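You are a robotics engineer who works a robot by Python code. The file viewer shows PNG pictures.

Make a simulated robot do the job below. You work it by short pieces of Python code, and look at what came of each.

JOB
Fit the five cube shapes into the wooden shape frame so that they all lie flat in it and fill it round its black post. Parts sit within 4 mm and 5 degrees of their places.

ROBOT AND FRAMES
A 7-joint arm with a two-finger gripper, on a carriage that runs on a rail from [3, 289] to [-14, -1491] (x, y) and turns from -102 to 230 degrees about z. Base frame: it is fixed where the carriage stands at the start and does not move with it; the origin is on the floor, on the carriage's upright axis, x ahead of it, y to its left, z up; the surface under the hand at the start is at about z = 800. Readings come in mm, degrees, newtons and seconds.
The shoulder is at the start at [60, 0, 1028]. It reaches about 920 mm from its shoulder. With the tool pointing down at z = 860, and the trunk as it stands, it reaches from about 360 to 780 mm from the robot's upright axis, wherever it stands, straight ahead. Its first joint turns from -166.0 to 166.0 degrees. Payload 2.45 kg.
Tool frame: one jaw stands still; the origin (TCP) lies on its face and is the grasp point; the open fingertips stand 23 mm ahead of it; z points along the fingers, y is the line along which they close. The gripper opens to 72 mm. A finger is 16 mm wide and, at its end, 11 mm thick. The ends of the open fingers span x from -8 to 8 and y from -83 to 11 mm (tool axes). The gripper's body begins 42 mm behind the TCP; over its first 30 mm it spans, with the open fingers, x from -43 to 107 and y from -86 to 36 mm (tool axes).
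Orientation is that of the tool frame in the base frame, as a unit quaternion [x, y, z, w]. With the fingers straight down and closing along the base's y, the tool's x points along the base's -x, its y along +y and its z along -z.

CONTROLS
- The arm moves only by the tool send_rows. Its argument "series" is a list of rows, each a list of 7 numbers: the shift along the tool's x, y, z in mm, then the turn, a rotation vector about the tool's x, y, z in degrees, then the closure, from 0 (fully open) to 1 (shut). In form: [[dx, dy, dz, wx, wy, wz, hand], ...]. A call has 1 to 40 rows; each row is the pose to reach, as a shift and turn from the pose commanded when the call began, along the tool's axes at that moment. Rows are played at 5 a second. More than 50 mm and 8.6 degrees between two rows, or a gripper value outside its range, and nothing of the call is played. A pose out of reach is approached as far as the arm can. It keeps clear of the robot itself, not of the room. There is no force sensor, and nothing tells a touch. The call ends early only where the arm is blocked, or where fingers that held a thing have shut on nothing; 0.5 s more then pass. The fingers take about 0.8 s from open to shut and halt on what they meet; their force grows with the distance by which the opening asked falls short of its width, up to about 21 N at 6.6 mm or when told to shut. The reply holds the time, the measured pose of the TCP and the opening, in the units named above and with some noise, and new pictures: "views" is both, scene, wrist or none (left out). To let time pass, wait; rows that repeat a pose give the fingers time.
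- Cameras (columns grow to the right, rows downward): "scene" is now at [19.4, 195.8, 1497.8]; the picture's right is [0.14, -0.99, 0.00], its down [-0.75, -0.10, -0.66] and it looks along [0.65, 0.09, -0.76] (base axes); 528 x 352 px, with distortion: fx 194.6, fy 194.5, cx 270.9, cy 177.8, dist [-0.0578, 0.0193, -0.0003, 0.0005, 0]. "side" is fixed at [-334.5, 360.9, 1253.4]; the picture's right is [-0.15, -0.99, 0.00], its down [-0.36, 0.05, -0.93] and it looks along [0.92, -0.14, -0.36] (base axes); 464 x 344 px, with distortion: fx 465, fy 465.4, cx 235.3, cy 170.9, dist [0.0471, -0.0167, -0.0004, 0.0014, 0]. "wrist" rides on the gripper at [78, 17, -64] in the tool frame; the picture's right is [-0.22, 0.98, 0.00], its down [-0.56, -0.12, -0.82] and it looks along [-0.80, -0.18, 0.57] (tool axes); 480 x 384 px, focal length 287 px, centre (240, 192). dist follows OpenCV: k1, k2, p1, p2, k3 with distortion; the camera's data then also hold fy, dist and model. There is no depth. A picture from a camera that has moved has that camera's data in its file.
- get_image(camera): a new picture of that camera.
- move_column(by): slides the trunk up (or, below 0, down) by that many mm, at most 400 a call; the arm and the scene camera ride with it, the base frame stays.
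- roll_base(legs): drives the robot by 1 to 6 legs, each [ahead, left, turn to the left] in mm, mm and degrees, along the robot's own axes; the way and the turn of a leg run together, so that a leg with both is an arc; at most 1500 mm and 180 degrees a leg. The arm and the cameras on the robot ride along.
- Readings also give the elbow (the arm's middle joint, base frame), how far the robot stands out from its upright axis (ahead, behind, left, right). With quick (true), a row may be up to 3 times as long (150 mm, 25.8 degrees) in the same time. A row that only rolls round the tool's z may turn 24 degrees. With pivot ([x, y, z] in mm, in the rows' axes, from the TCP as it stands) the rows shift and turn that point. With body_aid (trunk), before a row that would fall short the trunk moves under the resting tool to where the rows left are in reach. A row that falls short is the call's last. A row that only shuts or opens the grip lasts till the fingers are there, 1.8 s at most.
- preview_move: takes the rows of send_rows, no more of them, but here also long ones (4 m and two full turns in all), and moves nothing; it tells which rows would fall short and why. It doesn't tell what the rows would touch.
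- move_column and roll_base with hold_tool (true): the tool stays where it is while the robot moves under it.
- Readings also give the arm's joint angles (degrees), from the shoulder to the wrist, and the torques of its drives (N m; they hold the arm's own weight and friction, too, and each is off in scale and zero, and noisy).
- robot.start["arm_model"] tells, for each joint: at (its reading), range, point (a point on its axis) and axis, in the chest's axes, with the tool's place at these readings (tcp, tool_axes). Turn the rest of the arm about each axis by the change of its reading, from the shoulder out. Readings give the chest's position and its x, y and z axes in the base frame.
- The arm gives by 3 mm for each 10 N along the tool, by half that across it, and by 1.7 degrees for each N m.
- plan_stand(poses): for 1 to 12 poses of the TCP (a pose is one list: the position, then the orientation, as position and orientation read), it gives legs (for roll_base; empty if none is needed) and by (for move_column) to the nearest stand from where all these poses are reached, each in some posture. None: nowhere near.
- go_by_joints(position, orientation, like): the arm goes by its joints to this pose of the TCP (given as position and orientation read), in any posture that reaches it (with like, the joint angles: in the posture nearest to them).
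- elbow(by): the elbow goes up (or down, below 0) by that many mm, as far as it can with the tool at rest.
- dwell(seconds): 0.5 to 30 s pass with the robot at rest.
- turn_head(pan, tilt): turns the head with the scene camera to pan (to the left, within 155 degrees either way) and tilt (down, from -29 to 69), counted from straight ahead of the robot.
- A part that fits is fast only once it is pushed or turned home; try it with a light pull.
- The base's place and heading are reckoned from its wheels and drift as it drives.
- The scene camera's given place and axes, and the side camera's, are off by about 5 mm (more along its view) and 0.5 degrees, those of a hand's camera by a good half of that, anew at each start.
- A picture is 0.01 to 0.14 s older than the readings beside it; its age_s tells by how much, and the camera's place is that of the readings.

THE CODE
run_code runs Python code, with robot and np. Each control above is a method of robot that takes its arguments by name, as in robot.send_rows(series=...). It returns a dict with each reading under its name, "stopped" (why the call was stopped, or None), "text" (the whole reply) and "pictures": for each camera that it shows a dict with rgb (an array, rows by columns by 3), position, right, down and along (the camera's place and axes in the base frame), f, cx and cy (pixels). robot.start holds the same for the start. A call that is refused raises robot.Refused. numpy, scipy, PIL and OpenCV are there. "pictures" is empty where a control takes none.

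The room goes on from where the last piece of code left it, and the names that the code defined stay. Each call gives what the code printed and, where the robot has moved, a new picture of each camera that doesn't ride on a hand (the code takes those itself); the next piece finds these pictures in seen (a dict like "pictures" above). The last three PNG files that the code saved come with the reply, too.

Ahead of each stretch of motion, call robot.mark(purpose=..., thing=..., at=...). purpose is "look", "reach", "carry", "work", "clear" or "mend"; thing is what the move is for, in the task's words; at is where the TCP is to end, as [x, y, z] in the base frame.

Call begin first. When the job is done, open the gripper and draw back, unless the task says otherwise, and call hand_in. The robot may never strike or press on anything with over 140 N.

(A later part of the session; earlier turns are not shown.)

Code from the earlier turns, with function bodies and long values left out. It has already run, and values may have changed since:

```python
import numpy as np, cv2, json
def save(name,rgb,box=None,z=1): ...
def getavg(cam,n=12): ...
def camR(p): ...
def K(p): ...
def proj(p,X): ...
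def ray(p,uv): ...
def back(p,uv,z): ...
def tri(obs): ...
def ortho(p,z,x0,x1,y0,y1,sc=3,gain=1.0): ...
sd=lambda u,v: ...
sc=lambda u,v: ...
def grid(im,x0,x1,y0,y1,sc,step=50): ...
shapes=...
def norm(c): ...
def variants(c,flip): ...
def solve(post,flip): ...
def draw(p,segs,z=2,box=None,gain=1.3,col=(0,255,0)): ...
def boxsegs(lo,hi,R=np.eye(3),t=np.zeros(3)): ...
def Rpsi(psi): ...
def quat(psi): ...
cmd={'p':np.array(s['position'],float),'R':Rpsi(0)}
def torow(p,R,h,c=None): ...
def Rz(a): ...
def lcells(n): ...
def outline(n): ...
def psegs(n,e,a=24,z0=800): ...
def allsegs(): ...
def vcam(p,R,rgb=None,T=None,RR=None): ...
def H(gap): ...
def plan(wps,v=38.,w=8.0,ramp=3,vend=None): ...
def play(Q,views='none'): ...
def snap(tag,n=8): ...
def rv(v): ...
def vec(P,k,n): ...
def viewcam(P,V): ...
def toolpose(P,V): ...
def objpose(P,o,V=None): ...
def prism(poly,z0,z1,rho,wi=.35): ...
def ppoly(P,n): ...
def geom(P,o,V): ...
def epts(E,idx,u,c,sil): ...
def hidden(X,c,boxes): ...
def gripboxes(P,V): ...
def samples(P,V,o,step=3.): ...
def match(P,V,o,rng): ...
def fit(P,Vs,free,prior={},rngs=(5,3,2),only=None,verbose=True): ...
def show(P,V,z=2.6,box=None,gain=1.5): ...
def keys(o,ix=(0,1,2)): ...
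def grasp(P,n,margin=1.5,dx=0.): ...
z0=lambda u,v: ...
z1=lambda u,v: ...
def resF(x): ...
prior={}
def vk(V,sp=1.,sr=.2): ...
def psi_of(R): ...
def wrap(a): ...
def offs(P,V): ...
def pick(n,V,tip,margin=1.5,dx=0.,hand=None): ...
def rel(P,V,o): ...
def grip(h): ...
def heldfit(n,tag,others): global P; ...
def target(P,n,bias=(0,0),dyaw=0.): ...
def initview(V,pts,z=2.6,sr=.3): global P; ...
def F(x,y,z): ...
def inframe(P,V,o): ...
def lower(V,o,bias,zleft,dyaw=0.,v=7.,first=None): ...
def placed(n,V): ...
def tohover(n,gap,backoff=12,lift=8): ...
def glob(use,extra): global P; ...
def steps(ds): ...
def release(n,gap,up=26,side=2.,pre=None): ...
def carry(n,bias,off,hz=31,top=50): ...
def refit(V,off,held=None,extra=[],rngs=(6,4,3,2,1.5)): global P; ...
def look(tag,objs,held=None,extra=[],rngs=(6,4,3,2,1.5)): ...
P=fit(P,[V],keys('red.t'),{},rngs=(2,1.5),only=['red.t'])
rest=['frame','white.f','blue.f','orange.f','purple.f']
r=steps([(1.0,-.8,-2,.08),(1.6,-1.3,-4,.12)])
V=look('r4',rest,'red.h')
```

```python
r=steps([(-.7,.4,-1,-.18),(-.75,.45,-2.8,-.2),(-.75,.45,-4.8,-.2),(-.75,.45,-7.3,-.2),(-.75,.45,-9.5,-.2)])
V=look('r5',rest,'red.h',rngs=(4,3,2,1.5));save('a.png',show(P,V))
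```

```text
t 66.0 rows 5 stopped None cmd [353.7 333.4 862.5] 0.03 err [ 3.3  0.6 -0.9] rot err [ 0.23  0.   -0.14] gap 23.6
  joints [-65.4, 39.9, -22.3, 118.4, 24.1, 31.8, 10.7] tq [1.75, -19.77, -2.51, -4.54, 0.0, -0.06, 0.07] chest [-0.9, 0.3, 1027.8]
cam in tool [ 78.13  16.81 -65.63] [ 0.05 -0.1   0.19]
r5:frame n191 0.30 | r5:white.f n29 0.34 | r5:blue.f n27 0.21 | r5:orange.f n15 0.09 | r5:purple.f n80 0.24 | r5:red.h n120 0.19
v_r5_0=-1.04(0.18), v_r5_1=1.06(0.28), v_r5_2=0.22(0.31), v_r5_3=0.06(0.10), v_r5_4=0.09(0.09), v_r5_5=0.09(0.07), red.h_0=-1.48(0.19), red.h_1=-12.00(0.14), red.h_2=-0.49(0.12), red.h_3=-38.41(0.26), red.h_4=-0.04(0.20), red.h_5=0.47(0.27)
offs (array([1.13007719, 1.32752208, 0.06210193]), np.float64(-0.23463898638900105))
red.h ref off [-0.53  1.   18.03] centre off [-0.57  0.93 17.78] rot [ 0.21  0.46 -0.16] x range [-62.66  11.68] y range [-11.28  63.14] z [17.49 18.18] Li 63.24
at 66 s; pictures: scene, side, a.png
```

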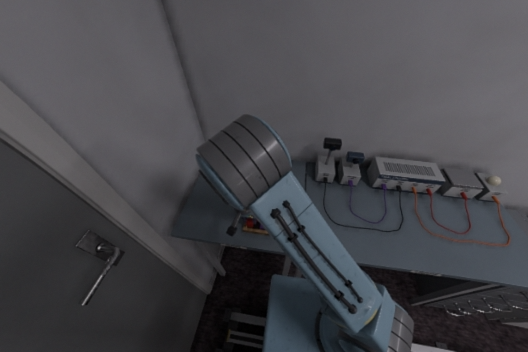

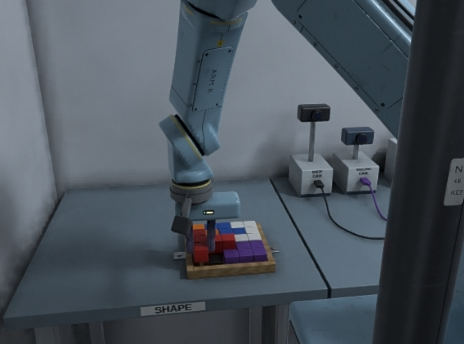

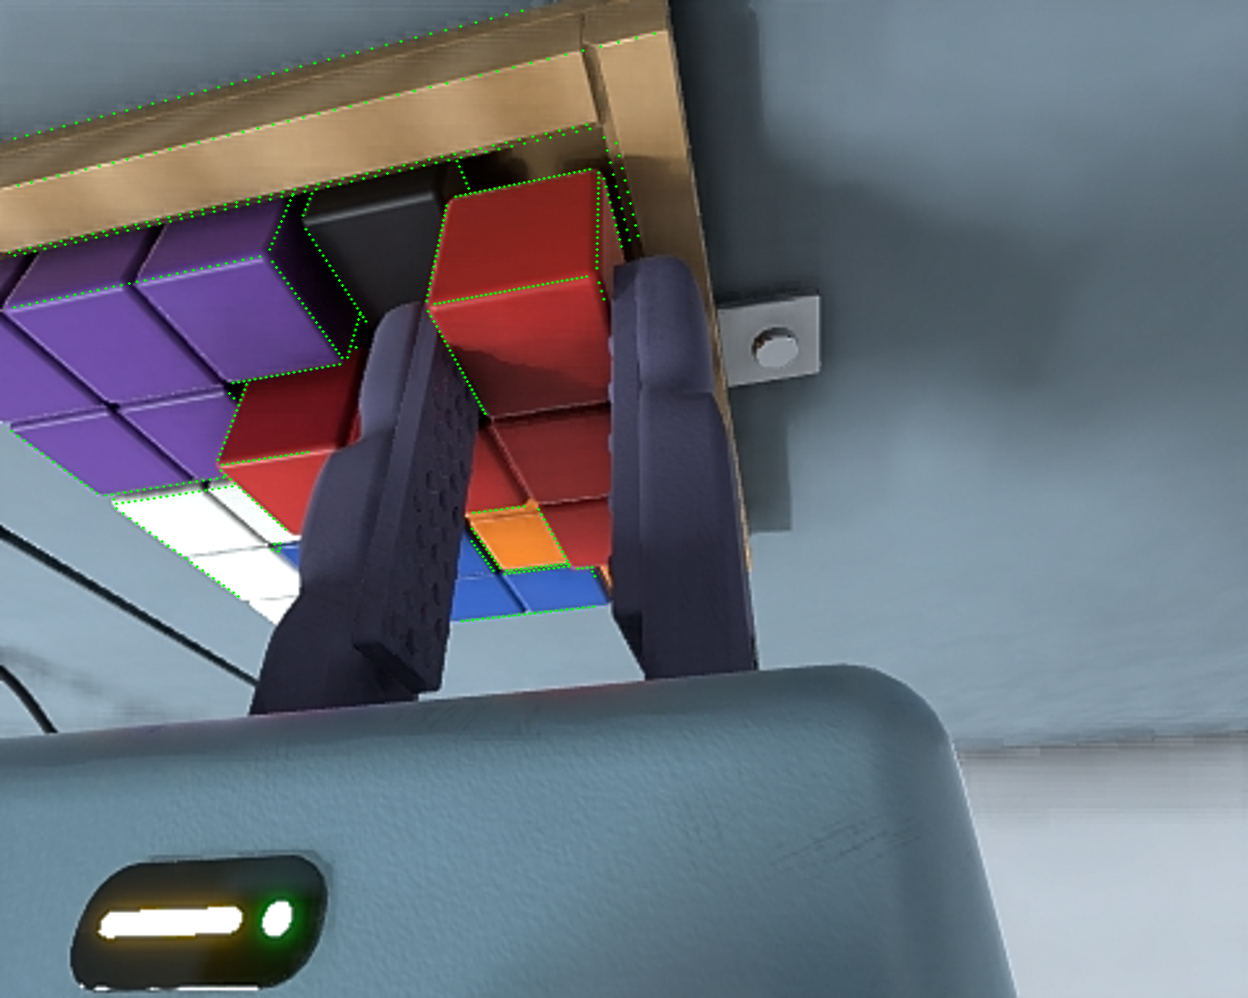

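```python
r=steps([(.6,-.4,-1.2,.05),(.7,-.5,-3.2,.08),(.7,-.6,-5.7,.08),(.7,-.65,-8.5,.08),(.7,-.65,-12,.08),(.7,-.65,-15.3,.08),(.7,-.65,-17.1,.08)])
V=look('r6',rest,'red.h',rngs=(4,3,2,1.5));save('a.png',show(P,V))
```

```text
t 67.7 rows 7 stopped None cmd [354.4 332.8 845.4] 0.11 err [ 1.3 -0.9  0. ] rot err [ 0.34  0.   -0.22] gap 23.6
  joints [-63.8, 41.6, -20.4, 118.7, 26.2, 29.0, 10.0] tq [2.49, -18.91, -3.03, -3.78, -0.13, 0.08, 0.12] chest [-0.9, 0.4, 1027.8]
cam in tool [ 77.64  18.23 -64.59] [ 0.01 -0.1   0.04]
r6:frame n198 0.30 | r6:white.f n35 0.47 | r6:blue.f n31 0.20 | r6:orange.f n36 0.25 | r6:purple.f n68 0.14 | r6:red.h n94 0.16
v_r6_0=-0.10(0.14), v_r6_1=0.36(0.25), v_r6_2=1.04(0.28), v_r6_3=0.01(0.09), v_r6_4=0.03(0.08), v_r6_5=0.03(0.06), red.h_0=-1.51(0.27), red.h_1=-12.03(0.18), red.h_2=-0.66(0.16), red.h_3=-38.38(0.30), red.h_4=-0.18(0.21), red.h_5=0.28(0.28)
offs (array([0.68020464, 0.71263131, 0.84028485]), np.float64(-0.2222036765932387))
red.h ref off [-0.24 -0.22  1.72] centre off [-0.3  -0.33  1.59] rot [ 0.16  0.21 -0.24] x range [-62.39  11.99] y range [-12.56  61.93] z [1.42 1.8 ] Li 63.24
at 68 s; pictures: scene, side, a.png
```

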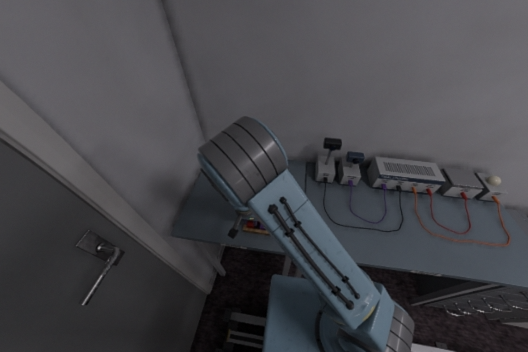

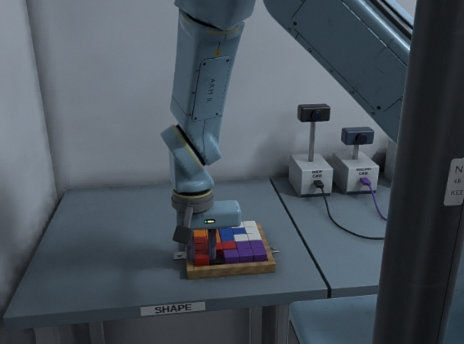

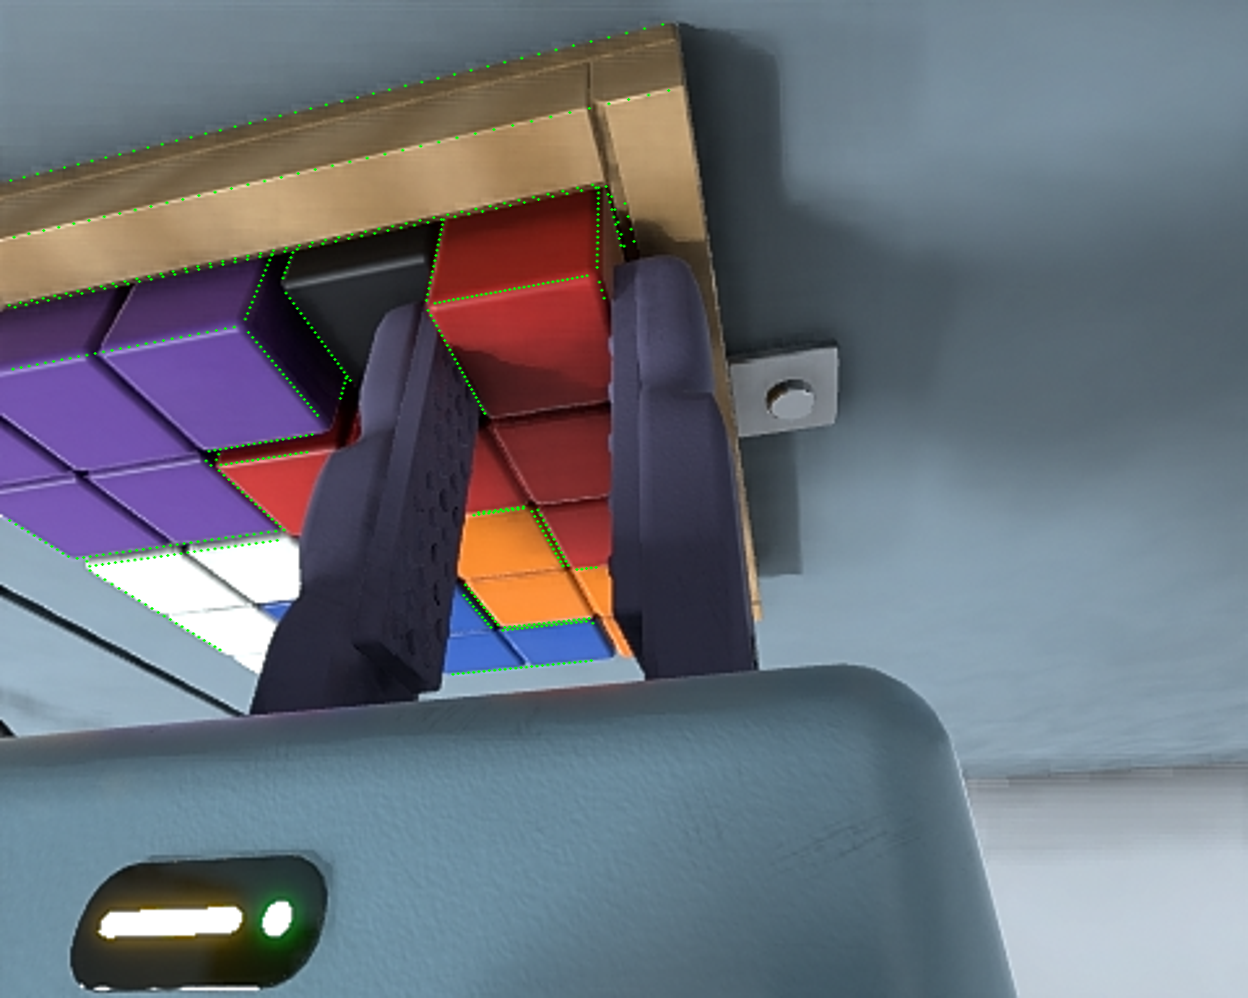

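```python
placed('red',V)
p0=cmd['p']+[0,0,-.8];a=cmd['psi'];h=H(31);y=cmd['R'][:,1]
end=p0+[-45,-40,115]
robot.mark(purpose='clear',thing='red cube shape',at=[float(x) for x in end])
Q=[[*p0,a,1],[*p0,a,h],[*(p0+y*1.6+[0,0,1]),a,h],[*(p0+y*2+[0,0,6]),a,h],[*(p0+y*2+[0,0,15]),a,h],[*(p0+y*2+[0,0,30]),a,h],
   [*(p0+[-8,-5,52]),a,h*.8],[*(p0+[-22,-18,78]),a,h*.4],[*(p0+[-37,-32,102]),a,0],[*end,a,0]]
r=play(np.array(Q))
fin=[n+'.f' for n in shapes]
V=look('end',['frame']+fin,rngs=(5,3,2,1.5))
P=fit(P,[V],vk(V)+sum([keys(o) for o in fin],[]),{**prior,**{k:(P[k],1.) for o in fin for k in keys(o)}},rngs=(2,1.5),verbose=False)
for o in fin:inframe(P,V,o)
save('a.png',show(P,V,3.5,(0,0,360,260)));save('b.png',draw(V,[],3.5,(0,0,360,260),1.5))
D1=getavg('side');save('c.png',draw(D1,[],9,(165,205,295,290),1.7))
```

```text
t 70.4 rows 10 stopped None cmd [309.4 292.8 959.6] 0.11 err [ 3.5 -0.1 -0.5] rot err [ 0.   -0.23 -0.22] gap 71.8
  joints [-75.2, 23.6, -31.8, 126.8, 11.1, 40.1, 17.5] tq [1.58, -14.41, -1.93, -6.02, -0.05, 0.13, -0.02] chest [-0.9, 0.3, 1027.8]
cam in tool [ 77.57  16.84 -66.11] [ 0.13 -0.14  0.1 ]
end:frame n340 0.17 | end:blue.f n26 0.58 | end:red.f n78 0.43 | end:white.f n78 0.28 | end:purple.f n92 0.22 | end:orange.f n36 0.27
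v_end_0=-0.67(0.33), v_end_1=1.42(0.46), v_end_2=-1.43(0.34), v_end_3=0.00(0.10), v_end_4=0.09(0.10), v_end_5=0.04(0.06)
offs (array([ 2.31946297,  0.97274765, -0.60059651]), np.float64(-0.2790542030940628))
blue.f ref off [ 0.78 -2.45  0.  ] centre off [ 0.83 -2.49  0.  ] rot [0.  0.  0.1] x range [-11.37  62.95] y range [-39.66  34.71] z [0. 0.] Li 63.24
red.f ref off [ 0.17 -0.64  0.  ] centre off [ 0.19 -0.61  0.  ] rot [0.   0.   0.07] x range [-61.95  12.36] y range [-12.8   61.54] z [0. 0.] Li 63.24
white.f ref off [ 0.21 -1.13  0.  ] centre off [ 0.22 -1.12  0.  ] rot [0. 0. 0.] x range [-11.97  62.32] y range [-63.23 -13.9 ] z [0. 0.] Li 63.24
purple.f ref off [-1.19 -0.96  0.  ] centre off [-1.22 -0.9   0.  ] rot [ 0.    0.   -0.25] x range [-63.46 -13.92] y range [-63.12  11.38] z [0. 0.] Li 63.24
orange.f ref off [ 0.57 -0.92  0.  ] centre off [ 0.55 -0.92  0.  ] rot [ 0.   0.  -0.1] x range [-11.67  62.7 ] y range [11.84 61.2 ] z [0. 0.] Li 63.24
at 70 s; pictures: scene, side, a.png, b.png, c.png
```

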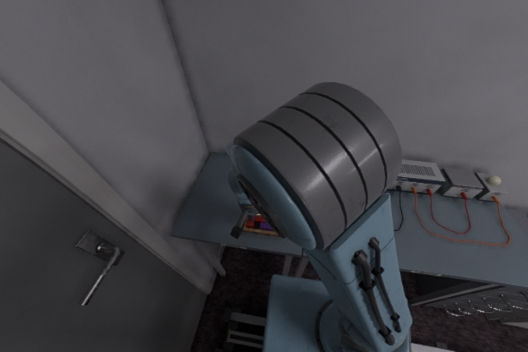

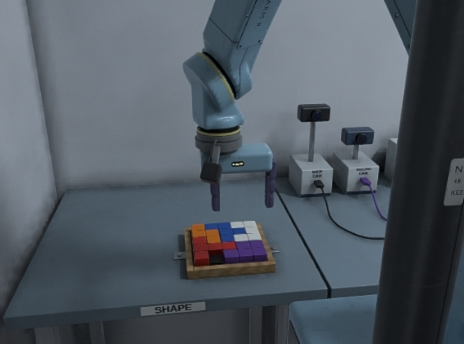

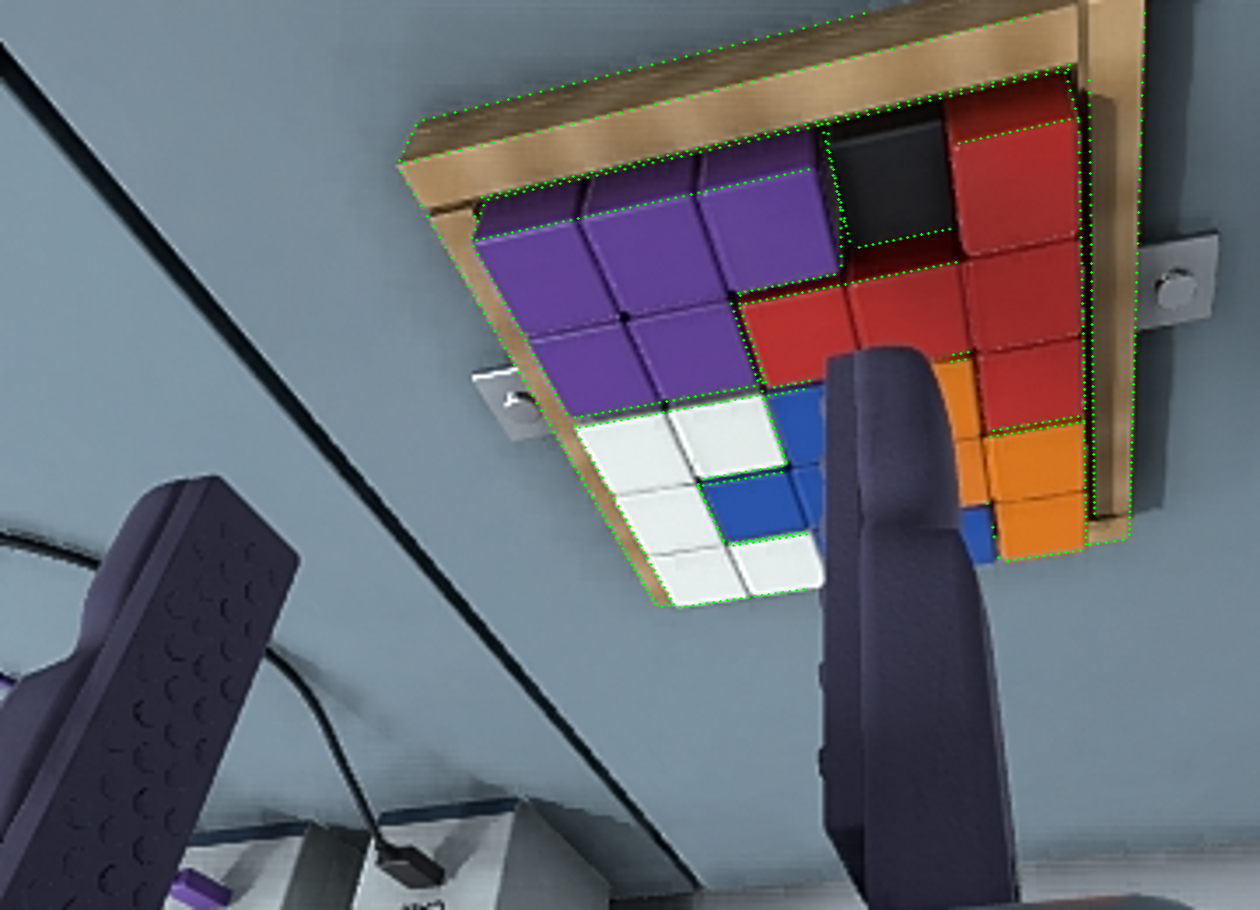

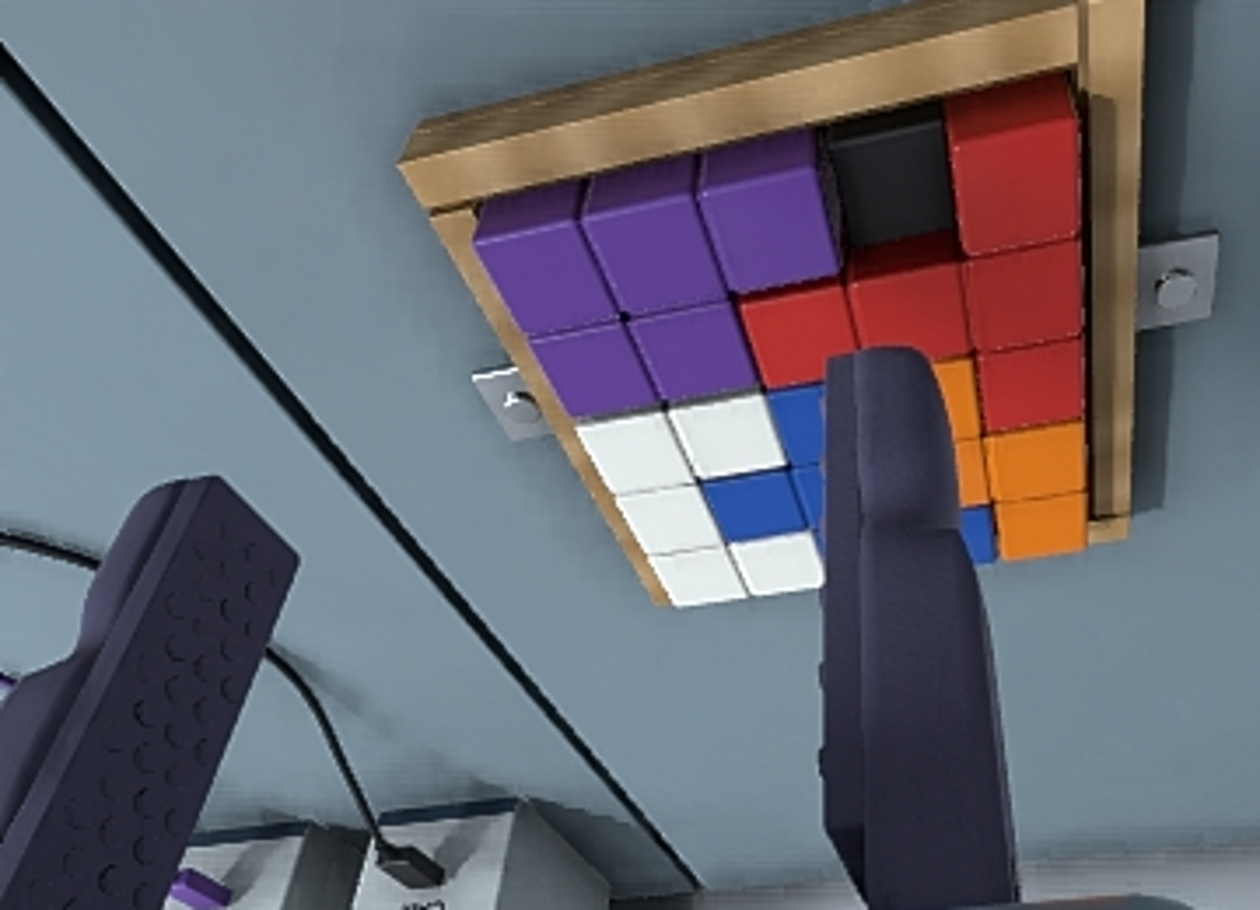

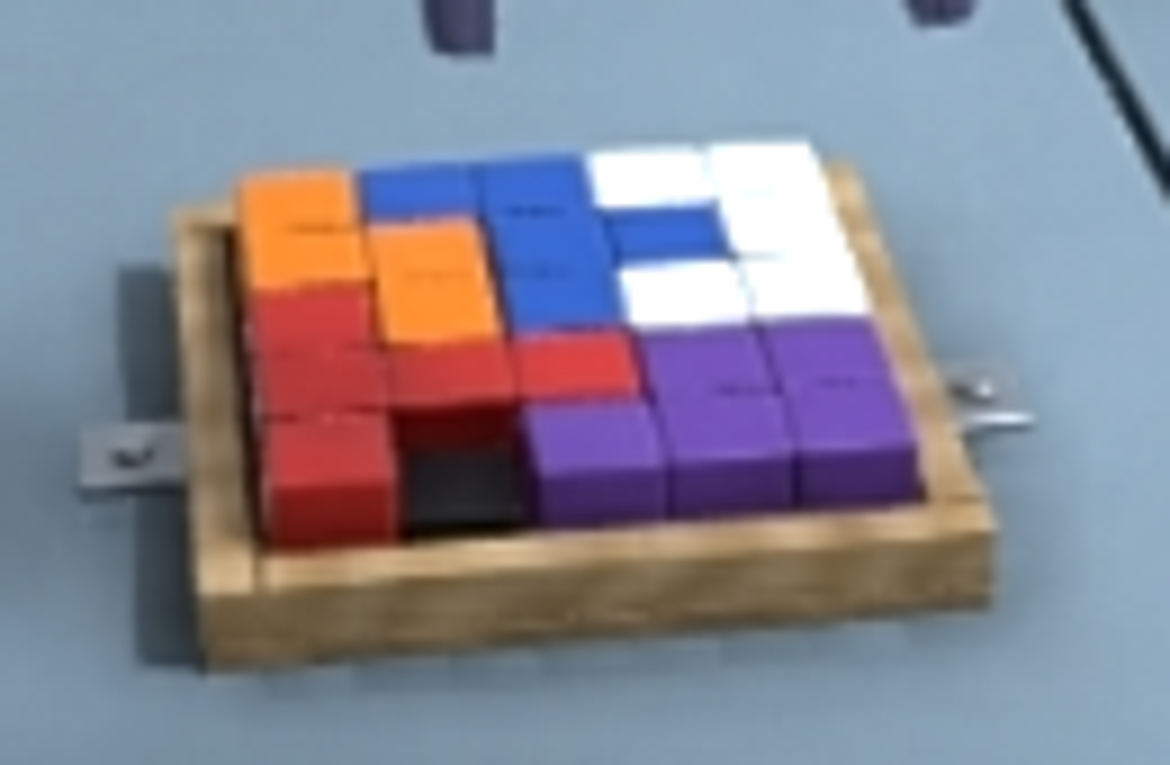

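Request:
hand_in()

```text
Handed in.
```

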